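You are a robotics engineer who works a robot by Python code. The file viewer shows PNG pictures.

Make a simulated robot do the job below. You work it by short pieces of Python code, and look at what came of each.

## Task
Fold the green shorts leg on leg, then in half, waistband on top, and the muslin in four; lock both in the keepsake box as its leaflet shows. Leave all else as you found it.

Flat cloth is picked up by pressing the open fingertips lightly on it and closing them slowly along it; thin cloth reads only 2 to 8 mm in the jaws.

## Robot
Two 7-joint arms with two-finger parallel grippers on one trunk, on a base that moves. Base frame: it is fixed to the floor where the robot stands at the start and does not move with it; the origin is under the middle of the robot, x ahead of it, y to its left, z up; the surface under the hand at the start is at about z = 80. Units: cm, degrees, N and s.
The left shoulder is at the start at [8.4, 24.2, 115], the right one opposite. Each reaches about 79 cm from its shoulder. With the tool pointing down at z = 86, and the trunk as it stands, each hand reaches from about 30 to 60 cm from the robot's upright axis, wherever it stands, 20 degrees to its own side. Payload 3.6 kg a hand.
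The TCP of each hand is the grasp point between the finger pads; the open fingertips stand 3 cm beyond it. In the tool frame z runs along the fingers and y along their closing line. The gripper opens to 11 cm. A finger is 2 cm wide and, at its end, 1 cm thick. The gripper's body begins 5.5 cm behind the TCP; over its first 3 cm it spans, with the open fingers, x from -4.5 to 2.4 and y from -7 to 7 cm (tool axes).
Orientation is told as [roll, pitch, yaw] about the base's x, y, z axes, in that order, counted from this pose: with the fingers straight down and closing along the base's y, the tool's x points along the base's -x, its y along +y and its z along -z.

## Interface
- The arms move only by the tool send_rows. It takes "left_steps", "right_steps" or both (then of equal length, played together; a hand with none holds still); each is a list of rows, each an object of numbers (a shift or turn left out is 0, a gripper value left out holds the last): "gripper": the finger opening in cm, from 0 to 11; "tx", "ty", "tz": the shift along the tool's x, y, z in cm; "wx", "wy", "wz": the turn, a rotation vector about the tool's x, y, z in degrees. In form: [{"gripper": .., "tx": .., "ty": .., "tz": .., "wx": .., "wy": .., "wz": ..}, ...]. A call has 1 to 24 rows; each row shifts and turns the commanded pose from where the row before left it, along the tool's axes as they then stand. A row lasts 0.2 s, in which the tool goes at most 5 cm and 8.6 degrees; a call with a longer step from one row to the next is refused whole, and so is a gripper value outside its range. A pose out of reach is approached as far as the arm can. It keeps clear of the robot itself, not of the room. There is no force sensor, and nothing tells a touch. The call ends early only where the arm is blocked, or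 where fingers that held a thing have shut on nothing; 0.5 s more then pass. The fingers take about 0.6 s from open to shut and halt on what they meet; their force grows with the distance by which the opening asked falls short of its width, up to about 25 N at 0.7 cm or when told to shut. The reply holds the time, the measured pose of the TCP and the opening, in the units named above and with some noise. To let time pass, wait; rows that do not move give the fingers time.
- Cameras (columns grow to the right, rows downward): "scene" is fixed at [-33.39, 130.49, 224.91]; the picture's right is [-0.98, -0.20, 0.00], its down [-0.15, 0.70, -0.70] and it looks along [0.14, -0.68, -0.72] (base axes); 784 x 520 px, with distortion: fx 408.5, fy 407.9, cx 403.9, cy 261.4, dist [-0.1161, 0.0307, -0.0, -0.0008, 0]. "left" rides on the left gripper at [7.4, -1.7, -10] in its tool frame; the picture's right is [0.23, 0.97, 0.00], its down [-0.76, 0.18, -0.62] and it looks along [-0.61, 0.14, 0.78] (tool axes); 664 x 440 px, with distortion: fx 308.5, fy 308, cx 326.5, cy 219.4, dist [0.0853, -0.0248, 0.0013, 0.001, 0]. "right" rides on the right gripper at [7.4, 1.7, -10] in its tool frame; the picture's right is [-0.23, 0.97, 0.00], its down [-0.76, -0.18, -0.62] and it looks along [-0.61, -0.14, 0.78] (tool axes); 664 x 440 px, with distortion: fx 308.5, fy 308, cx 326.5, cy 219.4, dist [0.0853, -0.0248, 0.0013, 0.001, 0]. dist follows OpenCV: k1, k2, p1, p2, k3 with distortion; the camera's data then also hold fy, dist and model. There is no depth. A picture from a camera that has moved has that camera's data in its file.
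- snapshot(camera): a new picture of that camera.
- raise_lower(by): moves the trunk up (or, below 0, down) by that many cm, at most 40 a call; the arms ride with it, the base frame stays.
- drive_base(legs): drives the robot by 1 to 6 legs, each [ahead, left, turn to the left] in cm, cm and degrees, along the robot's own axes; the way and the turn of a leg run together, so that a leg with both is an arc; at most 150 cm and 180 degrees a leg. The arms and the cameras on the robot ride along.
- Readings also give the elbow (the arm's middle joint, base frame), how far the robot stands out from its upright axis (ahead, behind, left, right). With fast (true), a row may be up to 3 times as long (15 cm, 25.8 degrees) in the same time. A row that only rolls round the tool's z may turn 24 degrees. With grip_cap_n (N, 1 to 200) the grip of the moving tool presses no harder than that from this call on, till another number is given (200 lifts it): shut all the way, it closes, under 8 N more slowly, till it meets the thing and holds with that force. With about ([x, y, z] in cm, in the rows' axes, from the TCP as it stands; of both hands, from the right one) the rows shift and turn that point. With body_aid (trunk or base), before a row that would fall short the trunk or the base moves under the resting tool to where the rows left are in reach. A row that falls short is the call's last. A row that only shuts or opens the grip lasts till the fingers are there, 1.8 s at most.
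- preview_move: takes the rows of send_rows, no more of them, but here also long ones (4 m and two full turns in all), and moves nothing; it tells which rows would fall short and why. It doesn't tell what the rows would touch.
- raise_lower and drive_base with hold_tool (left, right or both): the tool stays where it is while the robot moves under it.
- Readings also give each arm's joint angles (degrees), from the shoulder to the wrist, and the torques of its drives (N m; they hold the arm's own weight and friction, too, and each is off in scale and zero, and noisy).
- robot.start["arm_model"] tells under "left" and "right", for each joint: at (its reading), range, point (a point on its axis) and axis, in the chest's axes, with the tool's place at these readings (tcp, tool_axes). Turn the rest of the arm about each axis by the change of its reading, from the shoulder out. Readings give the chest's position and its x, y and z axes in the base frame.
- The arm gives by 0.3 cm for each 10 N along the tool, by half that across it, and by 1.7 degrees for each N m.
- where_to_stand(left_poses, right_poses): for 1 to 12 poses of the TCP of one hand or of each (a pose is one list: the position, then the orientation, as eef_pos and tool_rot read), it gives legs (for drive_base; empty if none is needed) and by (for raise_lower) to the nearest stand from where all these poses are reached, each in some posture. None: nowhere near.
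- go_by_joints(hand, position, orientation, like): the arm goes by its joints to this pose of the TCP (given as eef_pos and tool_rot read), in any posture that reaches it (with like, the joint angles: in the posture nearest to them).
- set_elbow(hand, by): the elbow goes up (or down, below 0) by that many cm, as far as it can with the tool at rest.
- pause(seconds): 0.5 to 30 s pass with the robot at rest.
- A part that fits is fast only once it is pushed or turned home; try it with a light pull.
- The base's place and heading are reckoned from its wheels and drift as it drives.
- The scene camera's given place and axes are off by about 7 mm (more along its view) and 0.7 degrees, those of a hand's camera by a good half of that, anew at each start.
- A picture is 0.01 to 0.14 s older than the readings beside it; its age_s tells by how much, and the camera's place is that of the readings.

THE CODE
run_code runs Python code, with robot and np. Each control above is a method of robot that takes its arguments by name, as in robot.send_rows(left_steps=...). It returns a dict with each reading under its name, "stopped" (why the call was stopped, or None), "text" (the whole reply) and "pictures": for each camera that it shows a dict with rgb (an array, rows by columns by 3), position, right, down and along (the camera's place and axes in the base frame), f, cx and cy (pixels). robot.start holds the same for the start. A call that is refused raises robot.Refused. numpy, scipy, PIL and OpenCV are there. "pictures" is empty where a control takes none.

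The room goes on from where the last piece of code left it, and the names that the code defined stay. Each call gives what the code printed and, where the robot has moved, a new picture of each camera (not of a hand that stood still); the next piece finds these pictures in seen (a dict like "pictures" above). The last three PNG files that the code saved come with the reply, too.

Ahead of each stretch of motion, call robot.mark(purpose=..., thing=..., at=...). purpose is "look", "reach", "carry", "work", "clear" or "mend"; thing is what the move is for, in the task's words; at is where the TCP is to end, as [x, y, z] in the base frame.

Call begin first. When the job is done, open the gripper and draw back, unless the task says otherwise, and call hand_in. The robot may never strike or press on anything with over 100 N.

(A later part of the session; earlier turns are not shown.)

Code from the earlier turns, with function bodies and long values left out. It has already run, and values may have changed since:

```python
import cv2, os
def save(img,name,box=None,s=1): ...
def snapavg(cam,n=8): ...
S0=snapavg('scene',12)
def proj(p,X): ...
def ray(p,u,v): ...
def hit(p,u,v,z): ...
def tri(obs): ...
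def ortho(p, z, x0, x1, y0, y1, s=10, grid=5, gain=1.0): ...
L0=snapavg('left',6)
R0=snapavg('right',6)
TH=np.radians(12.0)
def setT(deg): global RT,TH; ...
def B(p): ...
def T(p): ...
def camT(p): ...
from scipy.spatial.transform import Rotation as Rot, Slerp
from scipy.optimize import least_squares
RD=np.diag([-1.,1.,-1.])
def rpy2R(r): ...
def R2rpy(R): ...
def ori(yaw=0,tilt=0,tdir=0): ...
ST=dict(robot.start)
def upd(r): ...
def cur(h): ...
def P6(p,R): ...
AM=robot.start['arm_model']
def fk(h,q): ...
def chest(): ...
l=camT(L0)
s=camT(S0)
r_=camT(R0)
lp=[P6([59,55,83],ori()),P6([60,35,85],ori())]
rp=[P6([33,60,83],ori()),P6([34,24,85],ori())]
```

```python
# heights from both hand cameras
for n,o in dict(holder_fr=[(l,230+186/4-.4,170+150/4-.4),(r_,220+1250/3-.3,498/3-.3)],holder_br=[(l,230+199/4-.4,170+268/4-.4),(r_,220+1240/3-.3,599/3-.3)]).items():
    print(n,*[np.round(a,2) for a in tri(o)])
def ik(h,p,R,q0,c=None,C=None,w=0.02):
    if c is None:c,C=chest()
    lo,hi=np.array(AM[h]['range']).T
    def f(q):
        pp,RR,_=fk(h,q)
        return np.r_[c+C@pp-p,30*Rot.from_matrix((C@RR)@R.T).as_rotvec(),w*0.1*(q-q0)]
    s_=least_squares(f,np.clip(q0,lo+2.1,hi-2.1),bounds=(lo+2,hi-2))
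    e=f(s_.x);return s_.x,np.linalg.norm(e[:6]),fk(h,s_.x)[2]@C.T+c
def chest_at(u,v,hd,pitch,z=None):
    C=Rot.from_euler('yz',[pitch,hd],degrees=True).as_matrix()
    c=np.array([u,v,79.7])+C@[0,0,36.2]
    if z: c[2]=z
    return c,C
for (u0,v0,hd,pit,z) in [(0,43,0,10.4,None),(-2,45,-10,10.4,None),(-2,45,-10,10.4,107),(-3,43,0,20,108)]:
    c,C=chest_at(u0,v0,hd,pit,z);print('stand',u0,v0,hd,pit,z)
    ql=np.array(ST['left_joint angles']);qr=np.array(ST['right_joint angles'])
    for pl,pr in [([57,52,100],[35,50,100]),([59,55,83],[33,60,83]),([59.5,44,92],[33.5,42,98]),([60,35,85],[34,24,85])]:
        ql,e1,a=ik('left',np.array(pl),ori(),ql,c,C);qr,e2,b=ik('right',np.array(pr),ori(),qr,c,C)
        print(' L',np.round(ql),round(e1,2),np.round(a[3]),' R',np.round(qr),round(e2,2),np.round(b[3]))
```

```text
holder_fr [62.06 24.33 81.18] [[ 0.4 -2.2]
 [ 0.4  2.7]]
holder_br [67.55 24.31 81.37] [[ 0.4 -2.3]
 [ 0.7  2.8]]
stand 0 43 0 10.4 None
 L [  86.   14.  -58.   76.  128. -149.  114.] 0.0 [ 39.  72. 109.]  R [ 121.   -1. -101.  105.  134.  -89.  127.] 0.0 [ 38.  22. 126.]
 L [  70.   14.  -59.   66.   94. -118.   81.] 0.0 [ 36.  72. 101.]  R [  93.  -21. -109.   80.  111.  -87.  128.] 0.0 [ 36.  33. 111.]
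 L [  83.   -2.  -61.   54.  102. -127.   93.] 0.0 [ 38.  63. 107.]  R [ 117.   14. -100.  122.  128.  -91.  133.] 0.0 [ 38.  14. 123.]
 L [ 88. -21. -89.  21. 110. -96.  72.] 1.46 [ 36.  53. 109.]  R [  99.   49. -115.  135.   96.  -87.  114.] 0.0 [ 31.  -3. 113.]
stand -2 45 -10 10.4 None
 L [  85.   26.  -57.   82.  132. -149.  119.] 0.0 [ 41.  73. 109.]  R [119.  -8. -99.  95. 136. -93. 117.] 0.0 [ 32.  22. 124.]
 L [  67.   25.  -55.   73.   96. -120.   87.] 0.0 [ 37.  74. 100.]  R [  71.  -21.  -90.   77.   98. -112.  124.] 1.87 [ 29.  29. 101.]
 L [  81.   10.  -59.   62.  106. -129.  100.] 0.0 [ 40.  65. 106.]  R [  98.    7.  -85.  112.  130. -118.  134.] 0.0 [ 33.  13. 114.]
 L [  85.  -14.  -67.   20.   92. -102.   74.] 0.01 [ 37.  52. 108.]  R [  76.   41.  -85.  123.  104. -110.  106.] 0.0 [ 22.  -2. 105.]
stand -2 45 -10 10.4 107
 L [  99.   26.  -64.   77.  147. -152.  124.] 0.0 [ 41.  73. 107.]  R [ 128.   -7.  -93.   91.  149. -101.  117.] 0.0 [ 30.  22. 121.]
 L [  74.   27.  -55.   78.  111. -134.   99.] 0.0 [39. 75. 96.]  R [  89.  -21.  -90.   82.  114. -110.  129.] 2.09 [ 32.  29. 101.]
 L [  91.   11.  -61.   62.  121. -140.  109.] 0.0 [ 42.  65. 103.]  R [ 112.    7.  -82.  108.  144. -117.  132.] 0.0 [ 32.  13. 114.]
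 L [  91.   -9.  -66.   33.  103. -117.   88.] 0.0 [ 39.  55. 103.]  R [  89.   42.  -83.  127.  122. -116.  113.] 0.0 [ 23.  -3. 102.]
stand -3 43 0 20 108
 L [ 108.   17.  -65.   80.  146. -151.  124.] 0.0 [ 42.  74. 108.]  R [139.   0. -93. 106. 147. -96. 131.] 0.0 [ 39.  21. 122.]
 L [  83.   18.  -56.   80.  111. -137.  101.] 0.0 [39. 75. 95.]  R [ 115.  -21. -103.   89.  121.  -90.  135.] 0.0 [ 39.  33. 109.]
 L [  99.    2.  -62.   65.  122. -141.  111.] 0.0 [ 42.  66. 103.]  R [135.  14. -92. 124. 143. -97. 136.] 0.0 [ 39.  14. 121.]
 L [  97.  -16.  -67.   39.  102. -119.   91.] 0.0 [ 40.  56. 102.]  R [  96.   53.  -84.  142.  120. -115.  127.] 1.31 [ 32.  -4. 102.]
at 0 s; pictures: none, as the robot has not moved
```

```python
LOG=[]
def basepose():
    x,y,h=ST['robot x, y, heading'];p=T([x,y,0]);return np.array([p[0],p[1],h-np.degrees(TH)])
def leg_to(u,v,hd):
    b=basepose();a=np.radians(b[2]);d=np.array([u-b[0],v-b[1]])
    d=np.array([[np.cos(a),np.sin(a)],[-np.sin(a),np.cos(a)]])@d
    t=np.radians(hd-b[2])
    if abs(t)>1e-3:
        V=np.array([[np.sin(t),-(1-np.cos(t))],[1-np.cos(t),np.sin(t)]])/t; d=np.linalg.solve(V,d)
    return [round(float(d[0]),2),round(float(d[1]),2),round(float(np.degrees(t)),2)]
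def status():
    for h in('left','right'):
        p,R=cur(h);print(h,np.round(p,2),np.round(R2rpy(R),1),'w',ST[h+'_width'],'q',np.round(ST[h+'_joint angles']).astype(int).tolist(),'elb',np.round(T(ST[h+'_elbow'])))
    c,C=chest();print('t',ST['t'],'base',np.round(basepose(),2),'chest',np.round(c,1),'pitch',round(np.degrees(np.arcsin(-C[2,0])),1),ST['trunk travel left (down, up)'],'stopped:',ST['stopped'])
def shot(cam,n=4):
    p=camT(snapavg(cam,n));
    if cam!='scene': p['tcp'],p['R']=cur(cam)
    p['cam']=cam;p['base']=basepose();LOG.append(p);return p
lg=leg_to(-3,46,-4);print(lg)
robot.mark(purpose='reach',thing='green shorts',at=B([45,55,100]).tolist())
r=upd(robot.drive_base(legs=[lg]));status()
l1=shot('left');r1=shot('right');s1=shot('scene')
r=upd(robot.raise_lower(by=-7));status()
l2=shot('left');r2=shot('right')
save(s1['rgb'],'a.png',(160,160,400,480),3.5)
save(l1['rgb'],'b.png',None,1.5);save(r1['rgb'],'c.png',None,1.5)
```

```text
[-9.4, 45.1, 8.9]
left [ 35.19  83.8  107.47] [-0.3  0.1 -4. ] w 11.0 q [69, 86, -33, 124, 162, -146, 98] elb [ 14. 100. 115.]
right [ 31.88  46.75 106.45] [-0.   0.4 -3.9] w 11.0 q [129, 7, -96, 110, 145, -94, 126] elb [ 31.  18. 130.]
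t 3.7 base [-3.04 46.03 -3.8 ] chest [  3.8  45.3 115.3] pitch 10.4 [-26.6, 49.7] stopped: None
left [ 35.08  83.83 100.57] [-0.1 -0.2 -4.1] w 11.0 q [46, 103, -13, 129, 152, -120, 76] elb [ 11. 100. 115.]
right [31.78 46.72 99.61] [ 0.1  0.4 -3.9] w 11.0 q [144, 5, -102, 114, 149, -82, 120] elb [ 31.  19. 127.]
t 5.2 base [-3.04 46.03 -3.8 ] chest [  6.4  45.1 108.3] pitch 14.8 [-19.6, 56.7] stopped: None
at 5 s; pictures: scene, right, left, a.png, b.png, c.png
```

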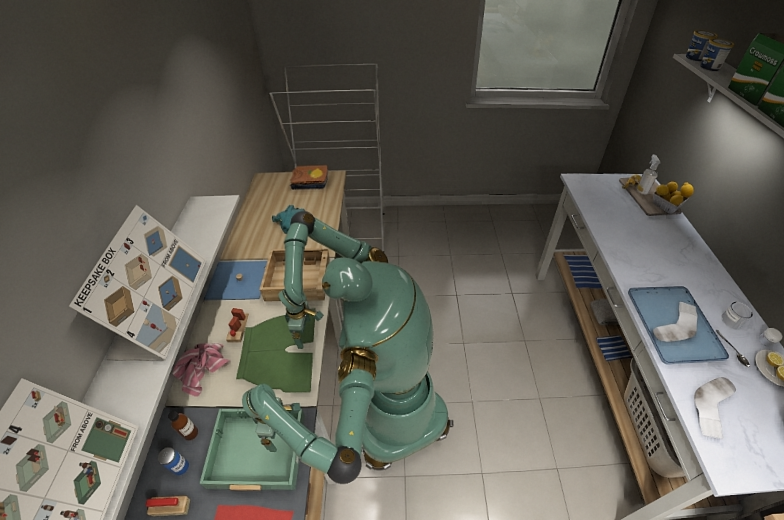

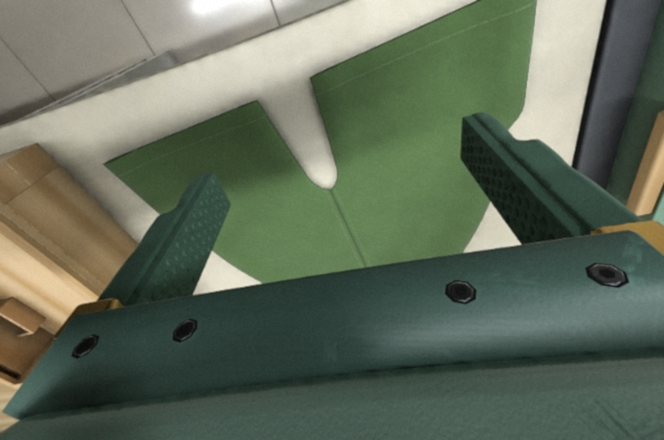

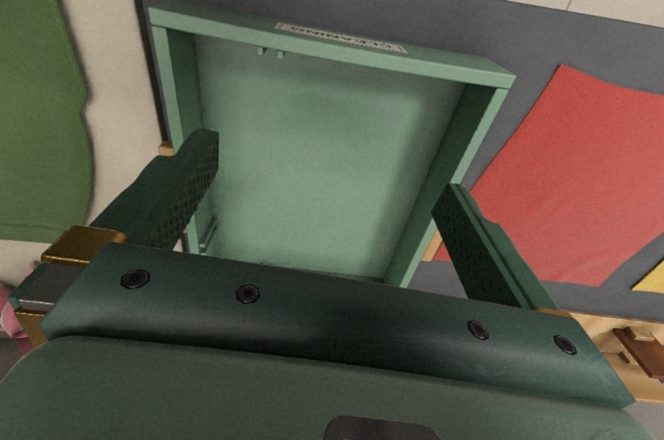

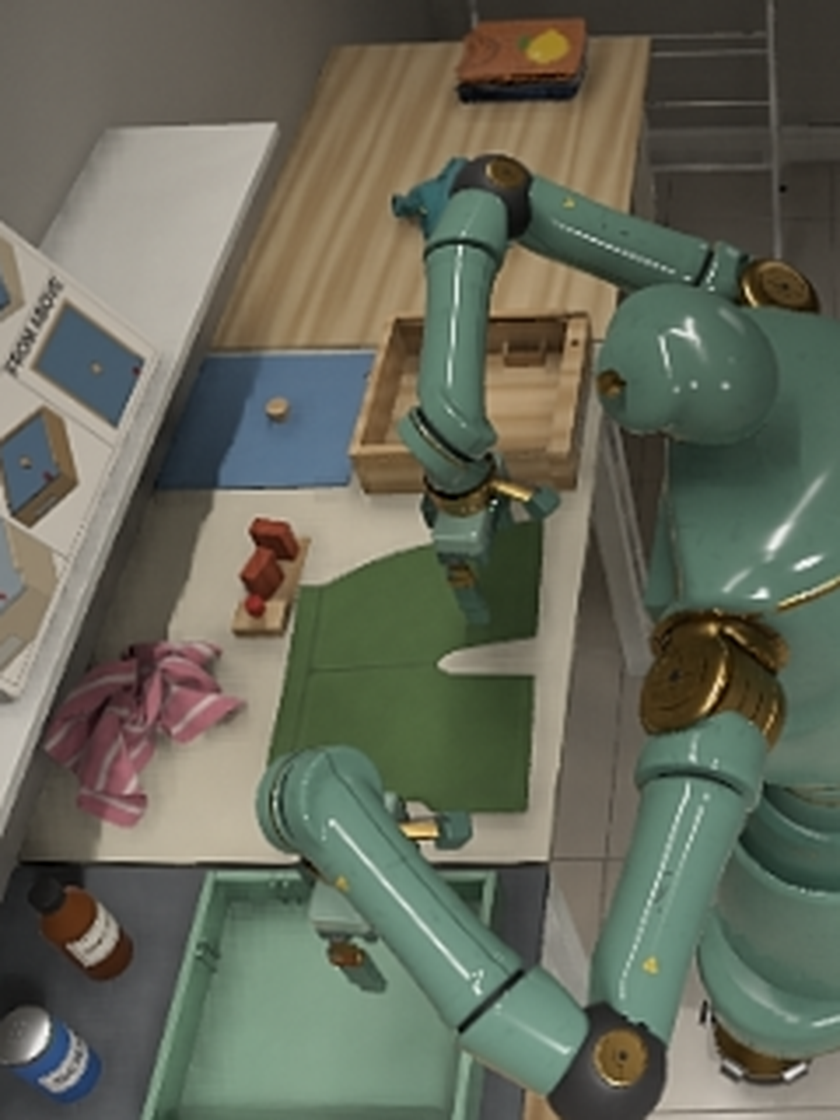

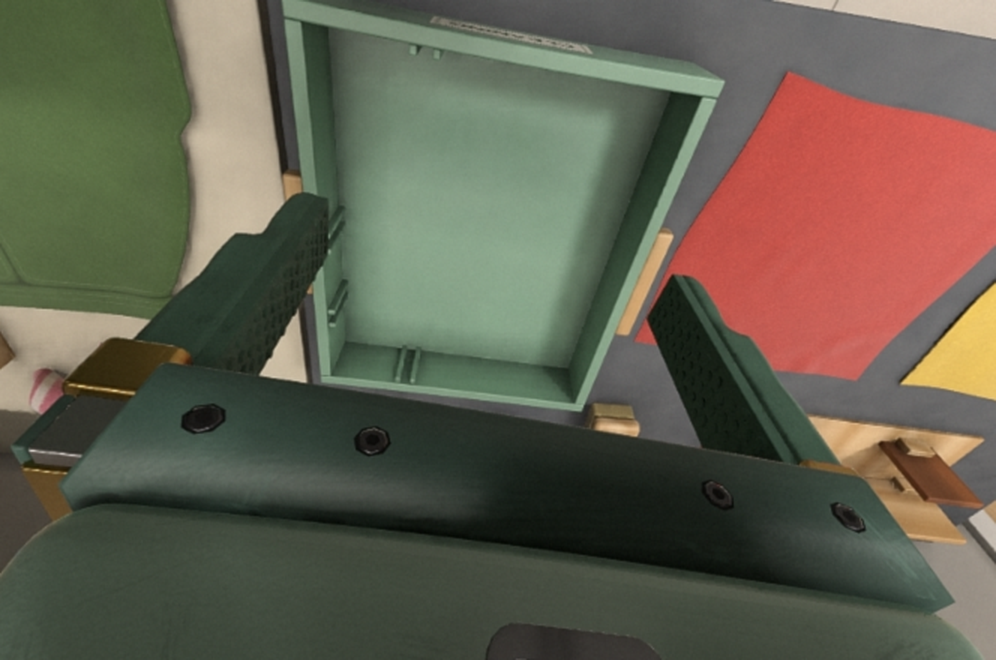

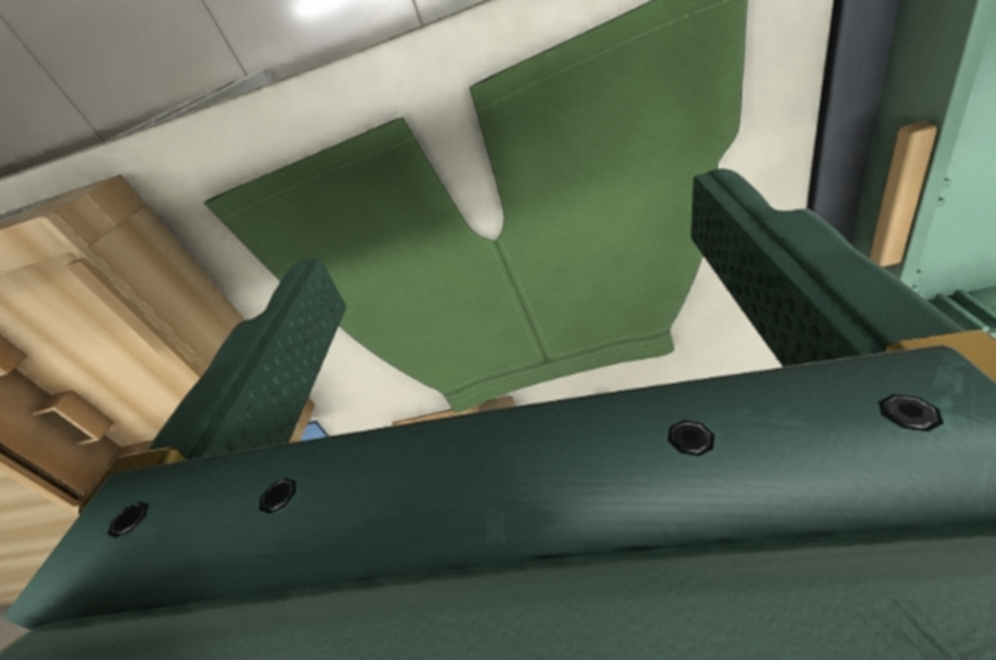

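```python
def refine(p,u,v,w=4):
    g=cv2.cvtColor(np.clip(p['rgb'],0,255).astype(np.float32),cv2.COLOR_RGB2GRAY)
    c=cv2.cornerSubPix(g,np.array([[[u,v]]],np.float32),(w,w),(-1,-1),(3,40,0.01));return c[0,0]
for n,(a,b) in dict(hemR_out=((205/1.5,203/1.5),(104,164)),hemR_in=((403/1.5,118/1.5),(257,100)),hemL_in=((470/1.5,87/1.5),(310,77)),crotch=((496/1.5,239/1.5),(330,188))).items():
    a=refine(r1,*a,3);b=refine(r2,*b,3)
    print(n,a,b,*[np.round(x,2) for x in tri([(r1,*a),(r2,*b)])],np.round(hit(r1,*a,80.3),2),np.round(hit(r2,*b,80.3),2))
save(ortho(r1,80.3,24,68,12,76,18,5),'a.png')
save(ortho(r2,80.3,24,68,12,76,18,5),'b.png')
save(ortho(l1,80.3,24,68,40,104,18,5),'c.png')
```

```text
hemR_out [135.13527 134.48901] [102.519745 163.5794  ] [32.58 23.18 81.42] [[ 0.2  0.1]
 [-0.2 -0.2]] [32.81 22.36 80.3 ] [32.92 22.17 80.3 ]
hemR_in [267.41687  77.45758] [256.02374  98.87698] [31.08 40.45 81.52] [[-0.2 -0.2]
 [ 0.2  0.2]] [31.32 40.17 80.3 ] [31.34 40.06 80.3 ]
hemL_in [312.3283   57.46317] [309.3972   76.67704] [30.58 45.62 82.2 ] [[-0.1 -0.1]
 [ 0.2  0. ]] [30.91 45.45 80.3 ] [30.98 45.37 80.3 ]
crotch [329.44736 159.25452] [331.0648  187.35556] [43.05 43.75 79.41] [[ 0.4 -0. ]
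 [-0.4  0. ]] [42.6  43.83 80.3 ] [42.52 43.94 80.3 ]
at 5 s; pictures: a.png, b.png, c.png
```

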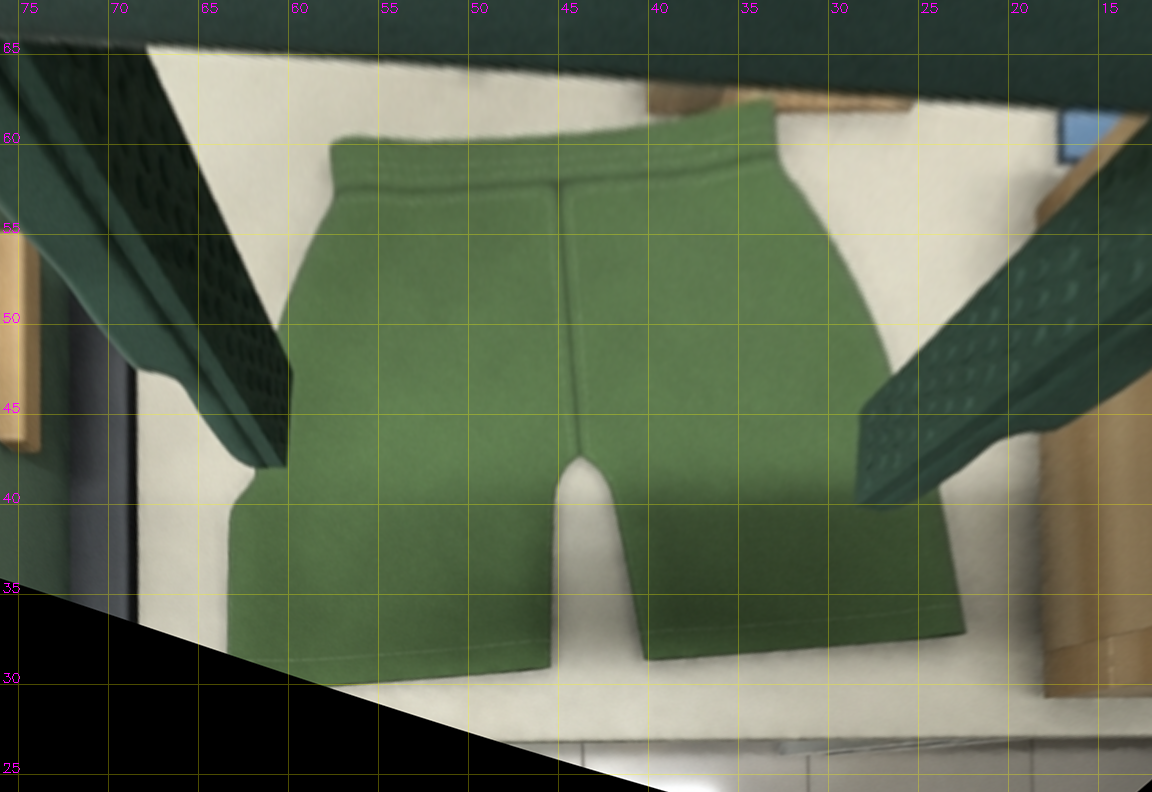

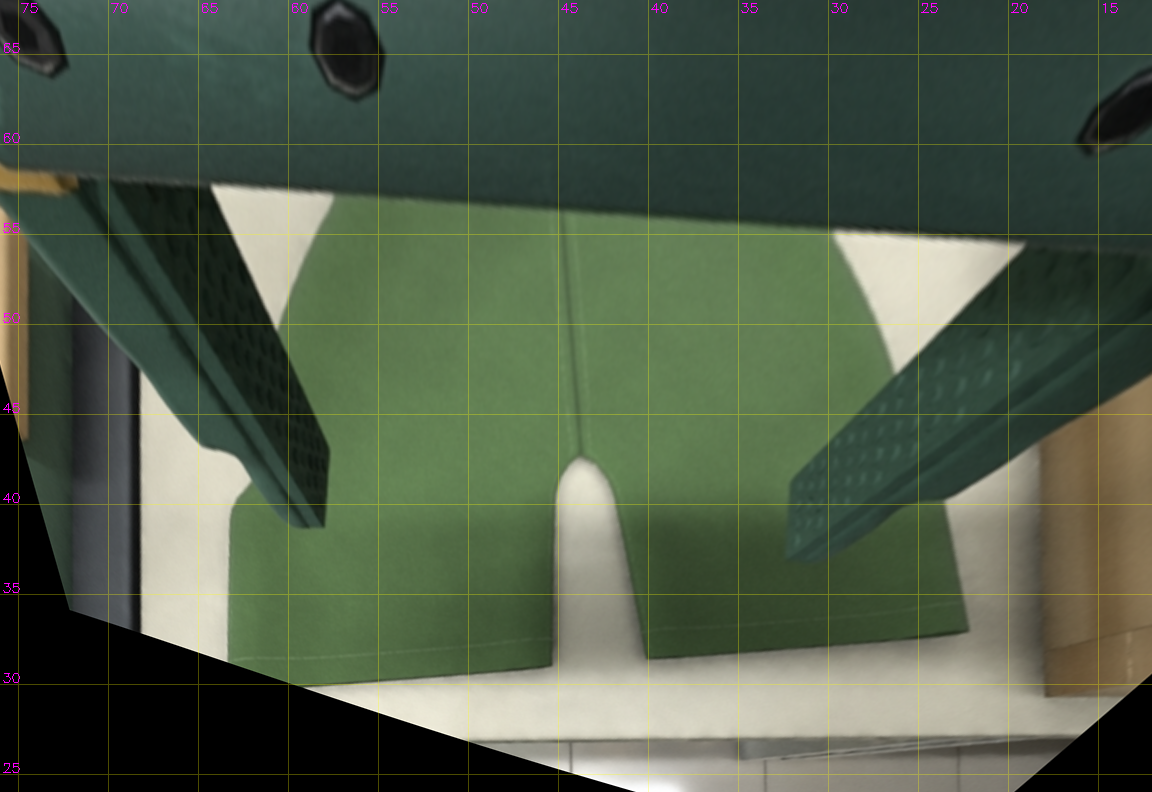

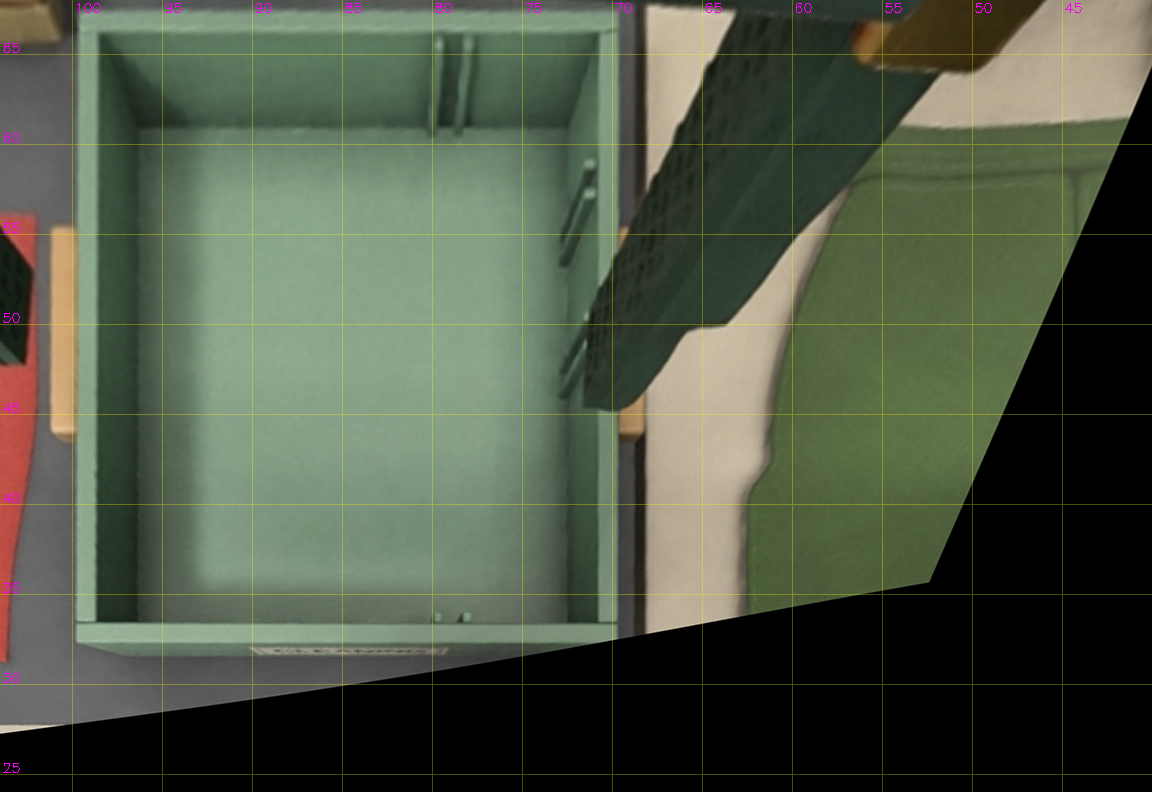

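```python
def toolpts(p,pts): return np.asarray(pts,float)@p['R'].T+p['tcp']
def draw(p,X,col=(255,0,0),s=3,box=None,gain=1.6,lines=None,im=None):
    if im is None: im=cv2.resize(np.clip(p['rgb']*gain,0,255).astype(np.uint8),None,fx=s,fy=s,interpolation=cv2.INTER_CUBIC)
    if len(X):
        uv=(proj(p,X)+0.5)*s-0.5
        for q in uv: cv2.circle(im,tuple(np.round(q).astype(int)),2,col,-1)
    if box: im=im[box[1]*s:box[3]*s,box[0]*s:box[2]*s]
    return im
for n,p in(('a',r2),('b',l2)):
    w=5.5
    X=toolpts(p,[[x,y,z] for x in(-1,1) for y in(-w,w) for z in(3,0,-3)]+[[1,6.5,3],[1,-6.5,3]])
    print(np.round(proj(p,X),1).tolist())
    print('cam in tool',np.round((p['position']-p['tcp'])@p['R'],2),np.round(np.array([p['right'],p['down'],p['along']])@p['R'],4))
    save(draw(p,X,box=(120,90,570,300),gain=2.2),n+'.png')
```

```text
[[229.4, 210.0], [212.7, 249.9], [188.6, 306.7], [444.4, 167.7], [467.0, 204.8], [501.0, 259.7], [211.8, 178.0], [190.4, 215.9], [158.5, 271.4], [445.0, 127.8], [469.8, 160.7], [508.7, 211.2], [469.7, 122.2], [192.6, 181.9]]
cam in tool [  7.41   1.74 -10.12] [[-2.283e-01  9.735e-01  3.000e-04]
 [-7.606e-01 -1.782e-01 -6.241e-01]
 [-6.076e-01 -1.428e-01  7.813e-01]]
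[[207.2, 167.5], [184.0, 205.1], [148.9, 260.9], [425.1, 210.1], [442.3, 250.6], [467.4, 308.7], [206.5, 127.1], [180.9, 160.3], [140.5, 211.6], [443.0, 177.5], [465.1, 216.0], [498.4, 272.7], [462.5, 181.5], [181.5, 121.4]]
cam in tool [ 7.29 -1.69 -9.96] [[ 2.266e-01  9.740e-01 -2.000e-04]
 [-7.618e-01  1.770e-01 -6.233e-01]
 [-6.070e-01  1.414e-01  7.821e-01]]
at 5 s; pictures: a.png, b.png
```

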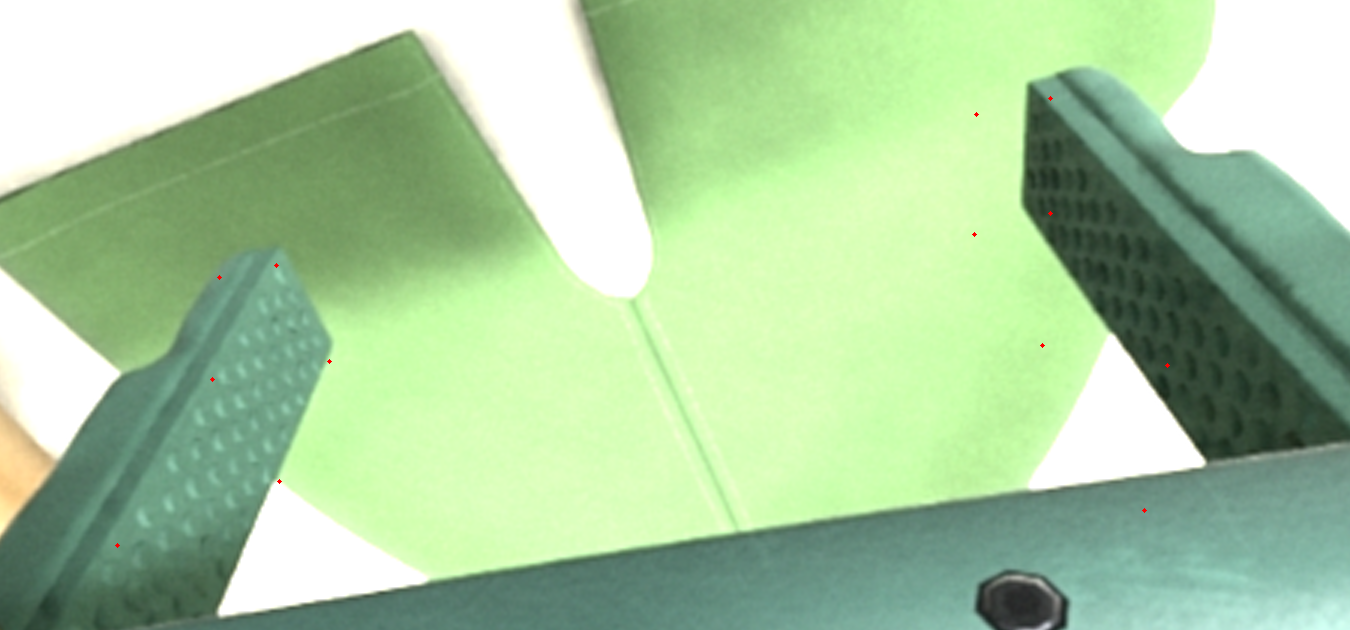

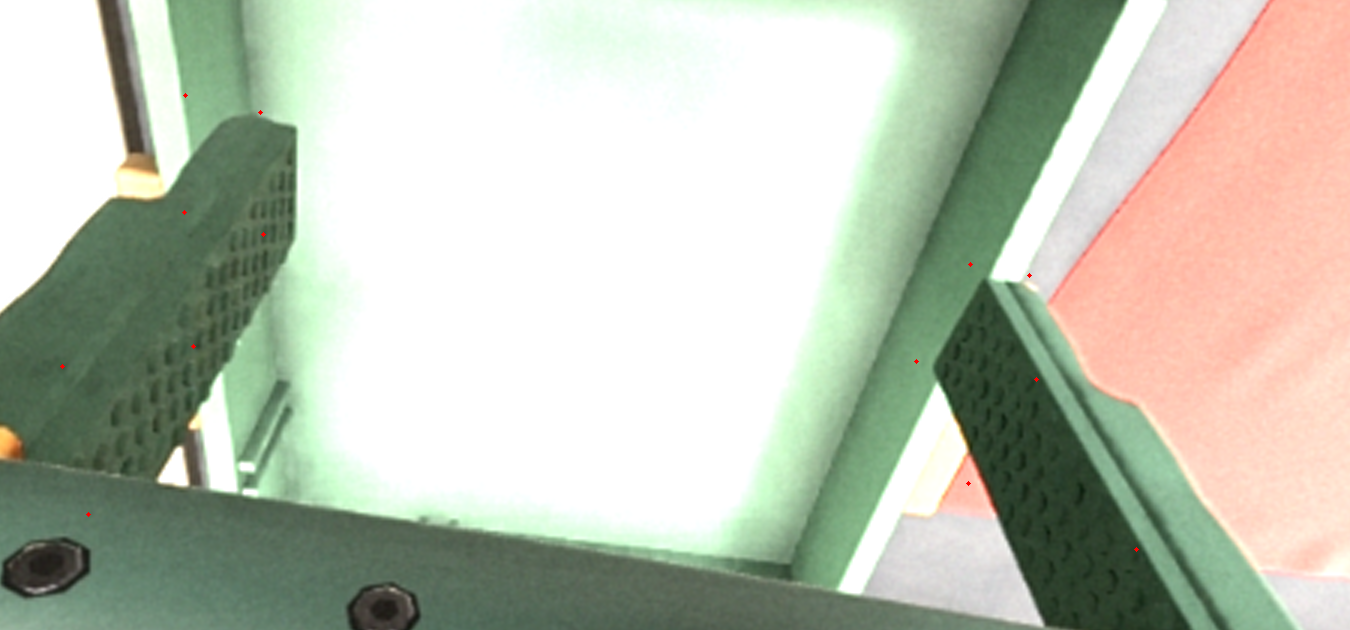

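```python
def nominal(h):
    sg=1 if h=='right' else -1
    ps=[p for p in LOG if p['cam']==h]
    A=np.mean([np.array([p['right'],p['down'],p['along']])@p['R'] for p in ps],0)
    U,_,Vt=np.linalg.svd(A);return np.array([7.4,1.7*sg,-10.]),U@Vt
NOM={h:nominal(h) for h in('left','right')}
CAL={'left':np.zeros(6),'right':np.zeros(6)}
def toolcam(h,x=None):
    x=CAL[h] if x is None else x
    t,A=NOM[h];A=A@Rot.from_rotvec(np.radians(x[3:6])).as_matrix().T
    return dict(position=t+x[:3],right=A[0],down=A[1],along=A[2],f=308.5,fy=308.,cx=326.5,cy=219.4,dist=np.array([0.0853,-0.0248,0.0013,0.001,0.]))
def cal(p,x=None):
    h=p['cam'];c=toolcam(h,x);q=dict(p)
    q['position']=p['tcp']+p['R']@c['position']
    for k in('right','down','along'):q[k]=p['R']@c[k]
    return q
TIP={'right':[((1,-5.5),(212.3,172.3)),((-1,-5.5),(230.3,204)),((1,5.5),(462.7,117.7)),((-1,5.5),(460.3,157.7))],
     'left':[((1,-5.5),(218.3,132)),((-1,-5.5),(218,169)),((1,5.5),(449.3,183)),((-1,5.5),(431,213))]}
for h in TIP:
    def f(x):
        X=np.array([[a*x[6],b,3] for (a,b),_ in TIP[h]]);uv=np.array([o for _,o in TIP[h]])
        return np.r_[(proj(toolcam(h,x),X)-uv).ravel()/0.7,x[:3]/0.35,x[3:6]/0.35,(x[6]-1)/0.1]
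    s_=least_squares(f,np.r_[np.zeros(6),1]);print(h,np.round(s_.x,2),np.round(s_.fun[:8]*.7,1));CAL[h]=s_.x[:6]
for n,(a,b) in dict(hemR_out=((135.1,134.5),(102.5,163.6)),hemR_in=((267.4,77.5),(256,98.9)),crotch=((329.4,159.3),(331,187.4))).items():
    print(n,np.round(hit(cal(r1),*a,80.5),2),np.round(hit(cal(r2),*b,80.5),2))
save(np.hstack([ortho(cal(r1),80.5,24,68,30,76,15,5),ortho(cal(l1),80.5,24,68,30,76,15,5)]),'a.png')
```

```text
right [-0.6  -0.45  0.47  0.07 -0.13  0.05  0.92] [ 0.5 -0.1 -0.3  0.1 -0.3 -0.2  0.1  0.3]
left [ 0.05 -0.4  -0.07  0.33 -0.04 -0.36  0.95] [ 0.   0.  -0.2  0.4 -0.3 -0.3  0.5 -0.2]
hemR_out [33.26 22.31 80.5 ] [33.32 22.3  80.5 ]
hemR_in [31.82 39.77 80.5 ] [31.78 39.74 80.5 ]
crotch [42.87 43.32 80.5 ] [42.68 43.51 80.5 ]
at 5 s; pictures: a.png
```

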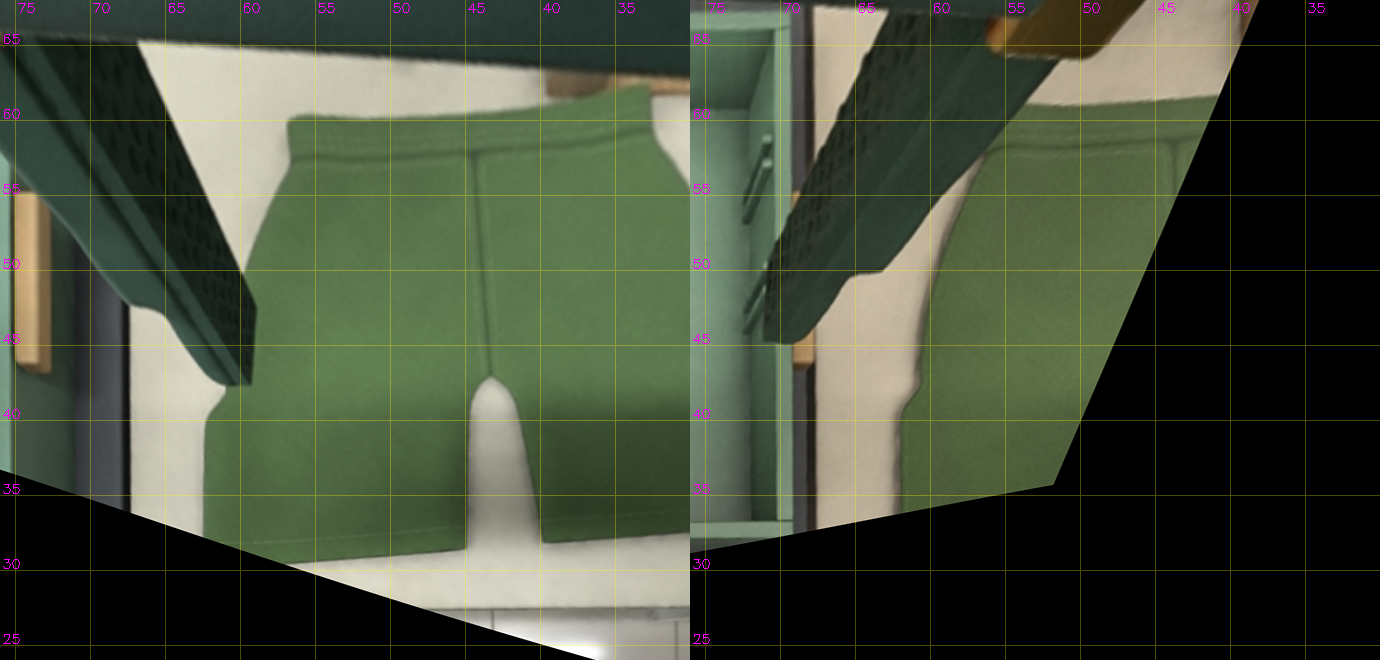

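```python
from scipy.interpolate import PchipInterpolator, CubicSpline
CMD={}
def sync(h=None):
    for k in ([h] if h else ['left','right']):
        p,R=cur(k);CMD[k]=(p.copy(),R.copy(),CMD[k][2] if k in CMD else ST[k+'_width'])
sync()
def mkrows(h,poses):
    p0,R0,g0=CMD[h];rows=[]
    for p,R,g in poses:
        t=R0.T@(p-p0);w=np.degrees(Rot.from_matrix(R0.T@R).as_rotvec())
        row=dict(tx=t[0],ty=t[1],tz=t[2],wx=w[0],wy=w[1],wz=w[2]);row={k:round(float(v),4) for k,v in row.items()}
        if g is not None and abs(g-g0)>1e-6: row['gripper']=round(float(np.clip(g,0,11)),3);g0=g
        rows.append(row);p0,R0=p,R
    return rows
def dense(h,wps,m=400,start=None):
    p0,R0,g0=start or CMD[h];Ps=[p0];Rs=[R0];Gs=[g0]
    for w in wps:
        Ps.append(np.array(w[0],float) if w[0] is not None else Ps[-1]);Rs.append(w[1] if len(w)>1 and w[1] is not None else Rs[-1]);Gs.append(w[2] if len(w)>2 and w[2] is not None else Gs[-1])
    d=[max(np.linalg.norm(Ps[i+1]-Ps[i])/5,np.degrees(Rot.from_matrix(Rs[i].T@Rs[i+1]).magnitude())/8.6,1e-3) for i in range(len(wps))]
    k=np.r_[0,np.cumsum(d)];L=k[-1];k=k/L
    fp=PchipInterpolator(k,np.array(Ps));fr=Slerp(k,Rot.from_matrix(np.array(Rs)))
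    return (lambda s:(fp(s),fr(float(np.clip(s,0,1))).as_matrix(),float(np.interp(s,k,Gs)))),L
def ease(n,e=0.35):
    t=np.arange(1,n+1)/n;return (1-e)*t+e*(0.5-0.5*np.cos(np.pi*t))
def fits(h,poses,lim=1.0):
    rows=mkrows(h,poses)
    return all(np.linalg.norm([r['tx'],r['ty'],r['tz']])<=4.95*lim and np.linalg.norm([r['wx'],r['wy'],r['wz']])<=8.5*lim for r in rows)
def plan(left=None,right=None,n=None,speed=0.9):
    F={h:dense(h,w) for h,w in(('left',left),('right',right)) if w}
    nn=n or max(2,int(np.ceil(max(L for _,L in F.values())/speed)))
    while True:
        out={h:[f(s) for s in ease(nn)] for h,(f,L) in F.items()}
        if all(fits(h,out[h],1.0 if n else speed) for h in out): return out
        nn+=1
def play(out,prev=False,quiet=False,**kw):
    n=len(next(iter(out.values())))
    if prev:
        r=robot.preview_move(**{h+'_steps':mkrows(h,out[h][:24]) for h in out});print(r['text']);return r
    k=int(np.ceil(n/24));cuts=np.round(np.linspace(0,n,k+1)).astype(int)
    for a,b in zip(cuts[:-1],cuts[1:]):
        r=upd(robot.send_rows(**{h+'_steps':mkrows(h,out[h][a:b]) for h in out},**kw))
        for h in out:
            p,R,g=out[h][b-1];CMD[h]=(np.array(p),R,g if g is not None else CMD[h][2])
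        err={h:np.round(cur(h)[0]-CMD[h][0],2).tolist() for h in out}
        if r['stopped'] or max(np.linalg.norm(e) for e in err.values())>1.2:
            print('!!! STOP',r['stopped'],err);print(r['text']);sync();raise RuntimeError('stopped')
    if not quiet: print('rows',n,'err',err,'w',{h:ST[h+'_width'] for h in out})
    return r
def go(left=None,right=None,n=None,speed=0.9,prev=False,quiet=False,**kw): return play(plan(left,right,n,speed),prev,quiet,**kw)
def mark(purpose,thing,at): robot.mark(purpose=purpose,thing=thing,at=[round(float(x),1) for x in B(at)])
Y=ori(4.5)
go(left=[([50,64,101],Y,6),([59,55.2,88],Y,5),([59,55.2,83],Y,5),([59.5,47,91],Y),([60.5,38,85],Y)],right=[([32,50,99],Y,6),([32.3,60.7,88],Y,5),([32.3,60.7,83],Y,5),([33.5,45,97],Y),([35,27,85],Y)],prev=True,n=22)
```

```text
left hand would fall short: row 12, 13, 14, 16, 17, 18, 19, 20, 21, 22, 23 (row 12: joint 1, 2 at its end (1 is at the shoulder); short by 4.4 cm and 0.0 degrees; the last pose is in reach with the trunk moved by -10.0 cm; with body_aid the robot looks for a place from which the rows are in reach)
at 5 s; pictures: scene
```

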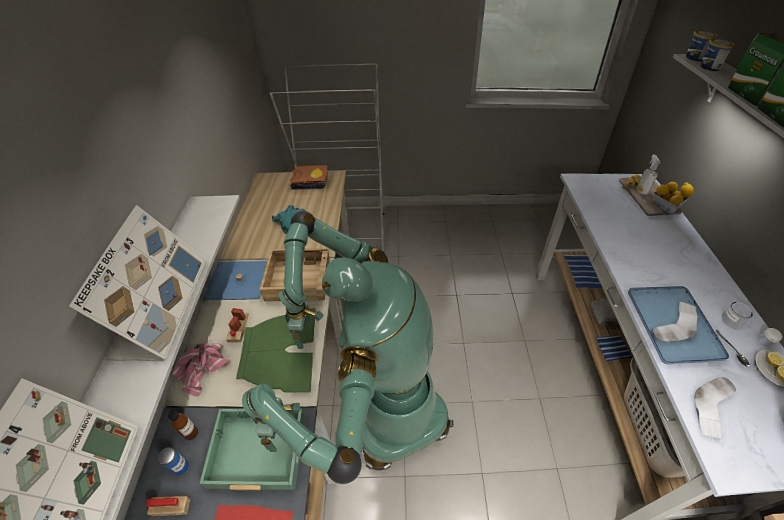

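```python
def ikz(h,p,R,q0,ez,c=None,C=None):
    if c is None:c,C=chest()
    lo,hi=np.array(AM[h]['range']).T
    def f(q):
        pp,RR,pts=fk(h,q)
        return np.r_[c+C@pp-p,30*Rot.from_matrix((C@RR)@R.T).as_rotvec(),0.05*((c+C@pts[3])[2]-ez),0.0005*(q-q0)]
    s_=least_squares(f,np.clip(q0,lo+2.1,hi-2.1),bounds=(lo+2,hi-2))
    e=f(s_.x);return s_.x,np.linalg.norm(e[:6]),fk(h,s_.x)[2]@C.T+c
q0=np.array(ST['left_joint angles']);c,C=chest()
for ez in(112,118):
    q1,e,pts=ikz('left',np.array([50,62,100.]),Y,np.array([100,20,-65,80,140,-140,120.]),ez);print(np.round(q1),round(e,2),np.round(pts[3]))
    for t in np.linspace(0,1,7):
        p,R,pp=fk('left',q0+t*(q1-q0));print('   ',np.round(c+C@p,1),np.round(R2rpy(C@R)),np.round(c+C@pp[3]),np.round(c+C@pp[5]))
q=q1
for p in([59,55.2,88],[59,55.2,83],[59.5,47,91],[60.5,38,85]):
    q,e,pts=ikz('left',np.array(p),Y,q,112);print(np.round(q),round(e,2),np.round(pts[3]))
```

```text
[ 113.   42.  -81.  103.  146. -130.  117.] 0.0 [ 36.  86. 112.]
    [ 35.   83.8 100.6] [-0. -0. -4.] [ 11. 100. 115.] [ 35.  84. 120.]
    [37.5 82.4 98.6] [-8. -0.  1.] [ 14. 100. 110.] [ 37.  85. 117.]
    [40.5 79.4 97.2] [-14.   2.   4.] [ 18.  99. 106.] [ 41.  84. 116.]
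    [43.5 75.3 96.7] [-16.   4.   4.] [ 23.  97. 105.] [ 44.  81. 115.]
    [46.2 70.6 97.1] [-14.   5.   4.] [ 28.  94. 105.] [ 47.  75. 115.]
    [48.3 66.  98.2] [-9.  4.  3.] [ 33.  91. 108.] [ 49.  69. 117.]
    [ 50.  62. 100.] [0. 0. 5.] [ 36.  86. 112.] [ 50.  62. 119.]
[ 130.   42. -103.  103.  145. -110.  102.] 0.0 [ 34.  86. 118.]
    [ 35.   83.8 100.6] [-0. -0. -4.] [ 11. 100. 115.] [ 35.  84. 120.]
    [37.6 81.6 98.3] [-11.   0.   1.] [ 14. 100. 110.] [ 38.  85. 117.]
    [40.6 77.6 96.9] [-18.   2.   2.] [ 18.  99. 107.] [ 41.  84. 115.]
    [43.5 72.6 96.6] [-21.   5.   1.] [ 24.  97. 106.] [ 45.  79. 114.]
    [45.9 67.7 97.1] [-18.   6.  -0.] [ 29.  94. 108.] [ 48.  74. 115.]
    [47.9 63.9 98.2] [-11.   5.   1.] [ 33.  90. 112.] [ 49.  67. 117.]
    [ 50.  62. 100.] [0. 0. 5.] [ 34.  86. 118.] [ 50.  62. 119.]
[ 115.   23. -108.   76.  131.  -94.   87.] 0.0 [ 40.  77. 112.]
[ 115.   20. -120.   75.  131.  -80.   80.] 0.0 [ 40.  75. 112.]
[ 114.    9. -102.   63.  134. -102.   92.] 0.0 [ 41.  69. 112.]
[ 112.  -18. -135.   31.  162.  -89.   73.] 0.02 [ 38.  56. 110.]
at 5 s; pictures: none, as the robot has not moved
```

```python
q1,e,pts=ikz('left',np.array([52,60,100.]),Y,np.array([100,20,-65,80,140,-140,120.]),113)
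mark('reach','green shorts',[59,55.2,83])
p6=P6([52,60,100],Y)
r=upd(robot.go_by_joints(hand='left',position=p6[:3],orientation=p6[3:],like=[float(x) for x in q1]));status();sync('left')
l3=shot('left')
save(ortho(cal(l3),80.5,45,90,20,80,20,5),'a.png')
go(left=[([59,55.2,88],Y,5),([59,55.2,83],Y,5),([59.5,47,91],Y),([60.5,38,85],Y)],right=[([32.3,60.7,88],Y,5),([32.3,60.7,83],Y,5),([33.5,45,97],Y),([35,27,85],Y)],prev=True,n=20)
```

```text
left [52.04 59.98 99.99] [ 0.1 -0.1  4.5] w 11.0 q [117, 38, -87, 97, 144, -124, 112] elb [ 37.  84. 114.]
right [31.89 46.74 99.44] [-0.   0.5 -3.9] w 11.0 q [144, 5, -103, 114, 149, -82, 120] elb [ 31.  19. 127.]
t 8.0 base [-3.04 46.03 -3.8 ] chest [  6.5  45.2 108.4] pitch 14.8 [-19.6, 56.7] stopped: None
every row is in reach
at 8 s; pictures: scene, left, a.png
```

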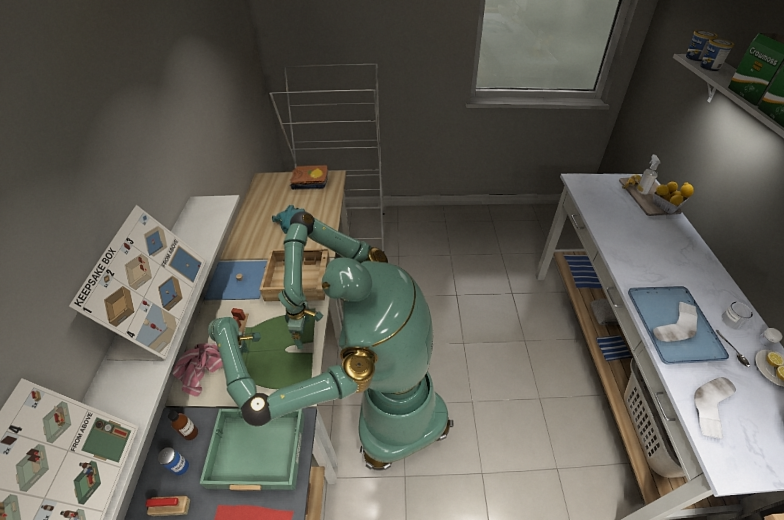

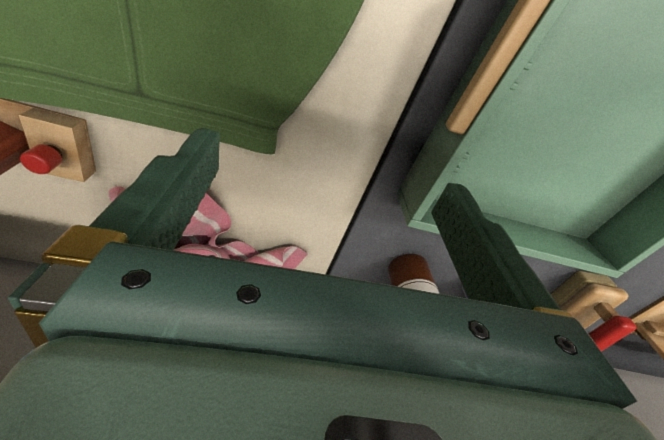

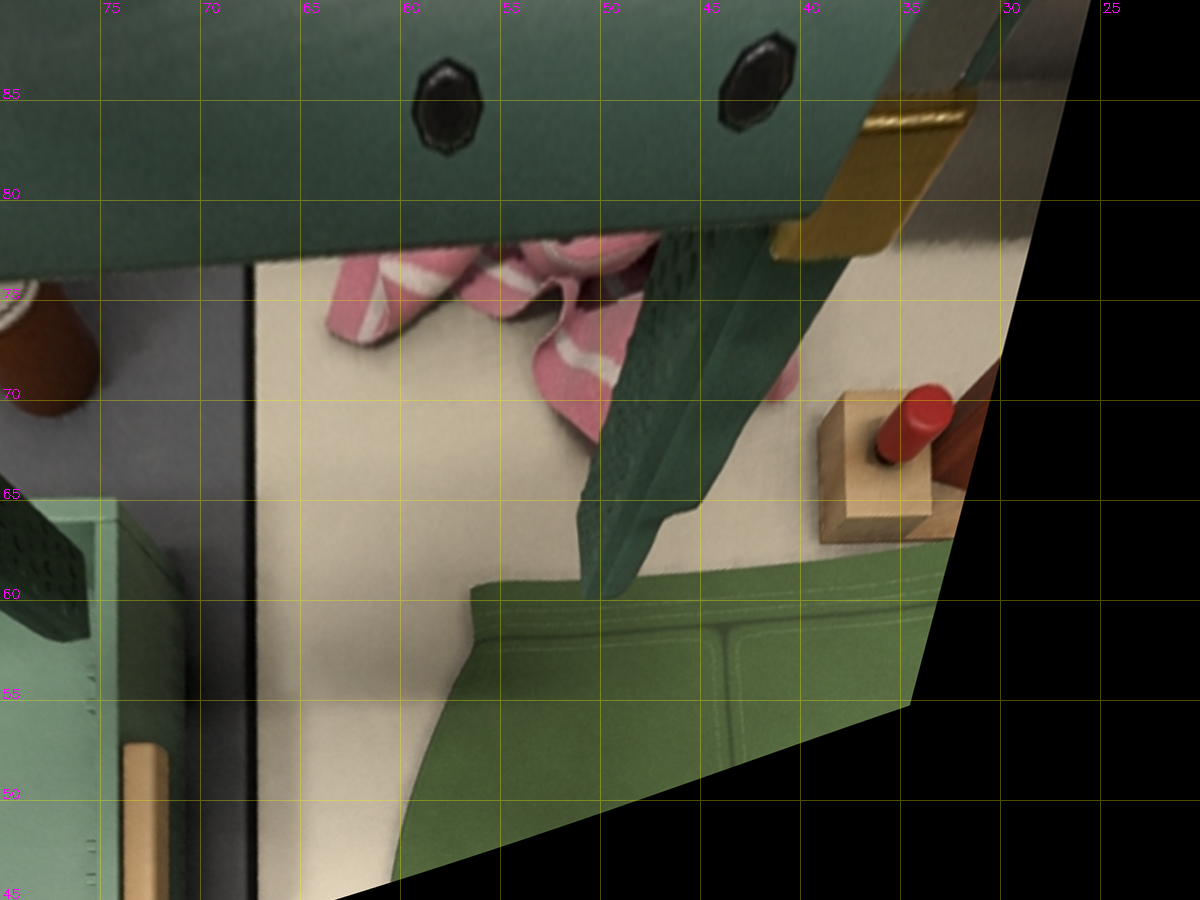

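```python
mark('reach','green shorts',[59,55.1,83])
go(left=[([58,55.8,91],Y,5.5),([59,55.1,84.6],Y,5)],right=[([32.2,58.5,92],Y,5.5),([32.2,60.9,84.6],Y,5)])
status()
l4=shot('left');r4=shot('right')
print(ST['left_joint torques'],ST['right_joint torques'])
save(np.hstack([ortho(cal(l4),80.5,50,70,45,70,25,5),ortho(cal(r4),80.5,23,43,48,73,25,5)]),'a.png')
```

```text
rows 6 err {'left': [-0.04, 0.04, -0.02], 'right': [0.08, 0.04, -0.1]} w {'left': 5.01, 'right': 4.98}
left [58.96 55.14 84.58] [-0.2  0.3  4.6] w 5.01 q [96, 24, -84, 76, 118, -110, 95] elb [ 40.  77. 104.]
right [32.28 60.94 84.5 ] [-0.1  0.2  4.6] w 4.98 q [116, -23, -106, 86, 127, -84, 121] elb [ 35.  34. 113.]
t 10.1 base [-3.04 46.03 -3.8 ] chest [  6.6  45.1 108.3] pitch 14.9 [-19.6, 56.7] stopped: None
[18.79, -0.27, 6.18, 0.41, -0.06, 0.07, -0.02] [12.88, 3.05, 6.18, -1.34, 0.0, 0.12, -0.16]
at 10 s; pictures: scene, right, left, a.png
```

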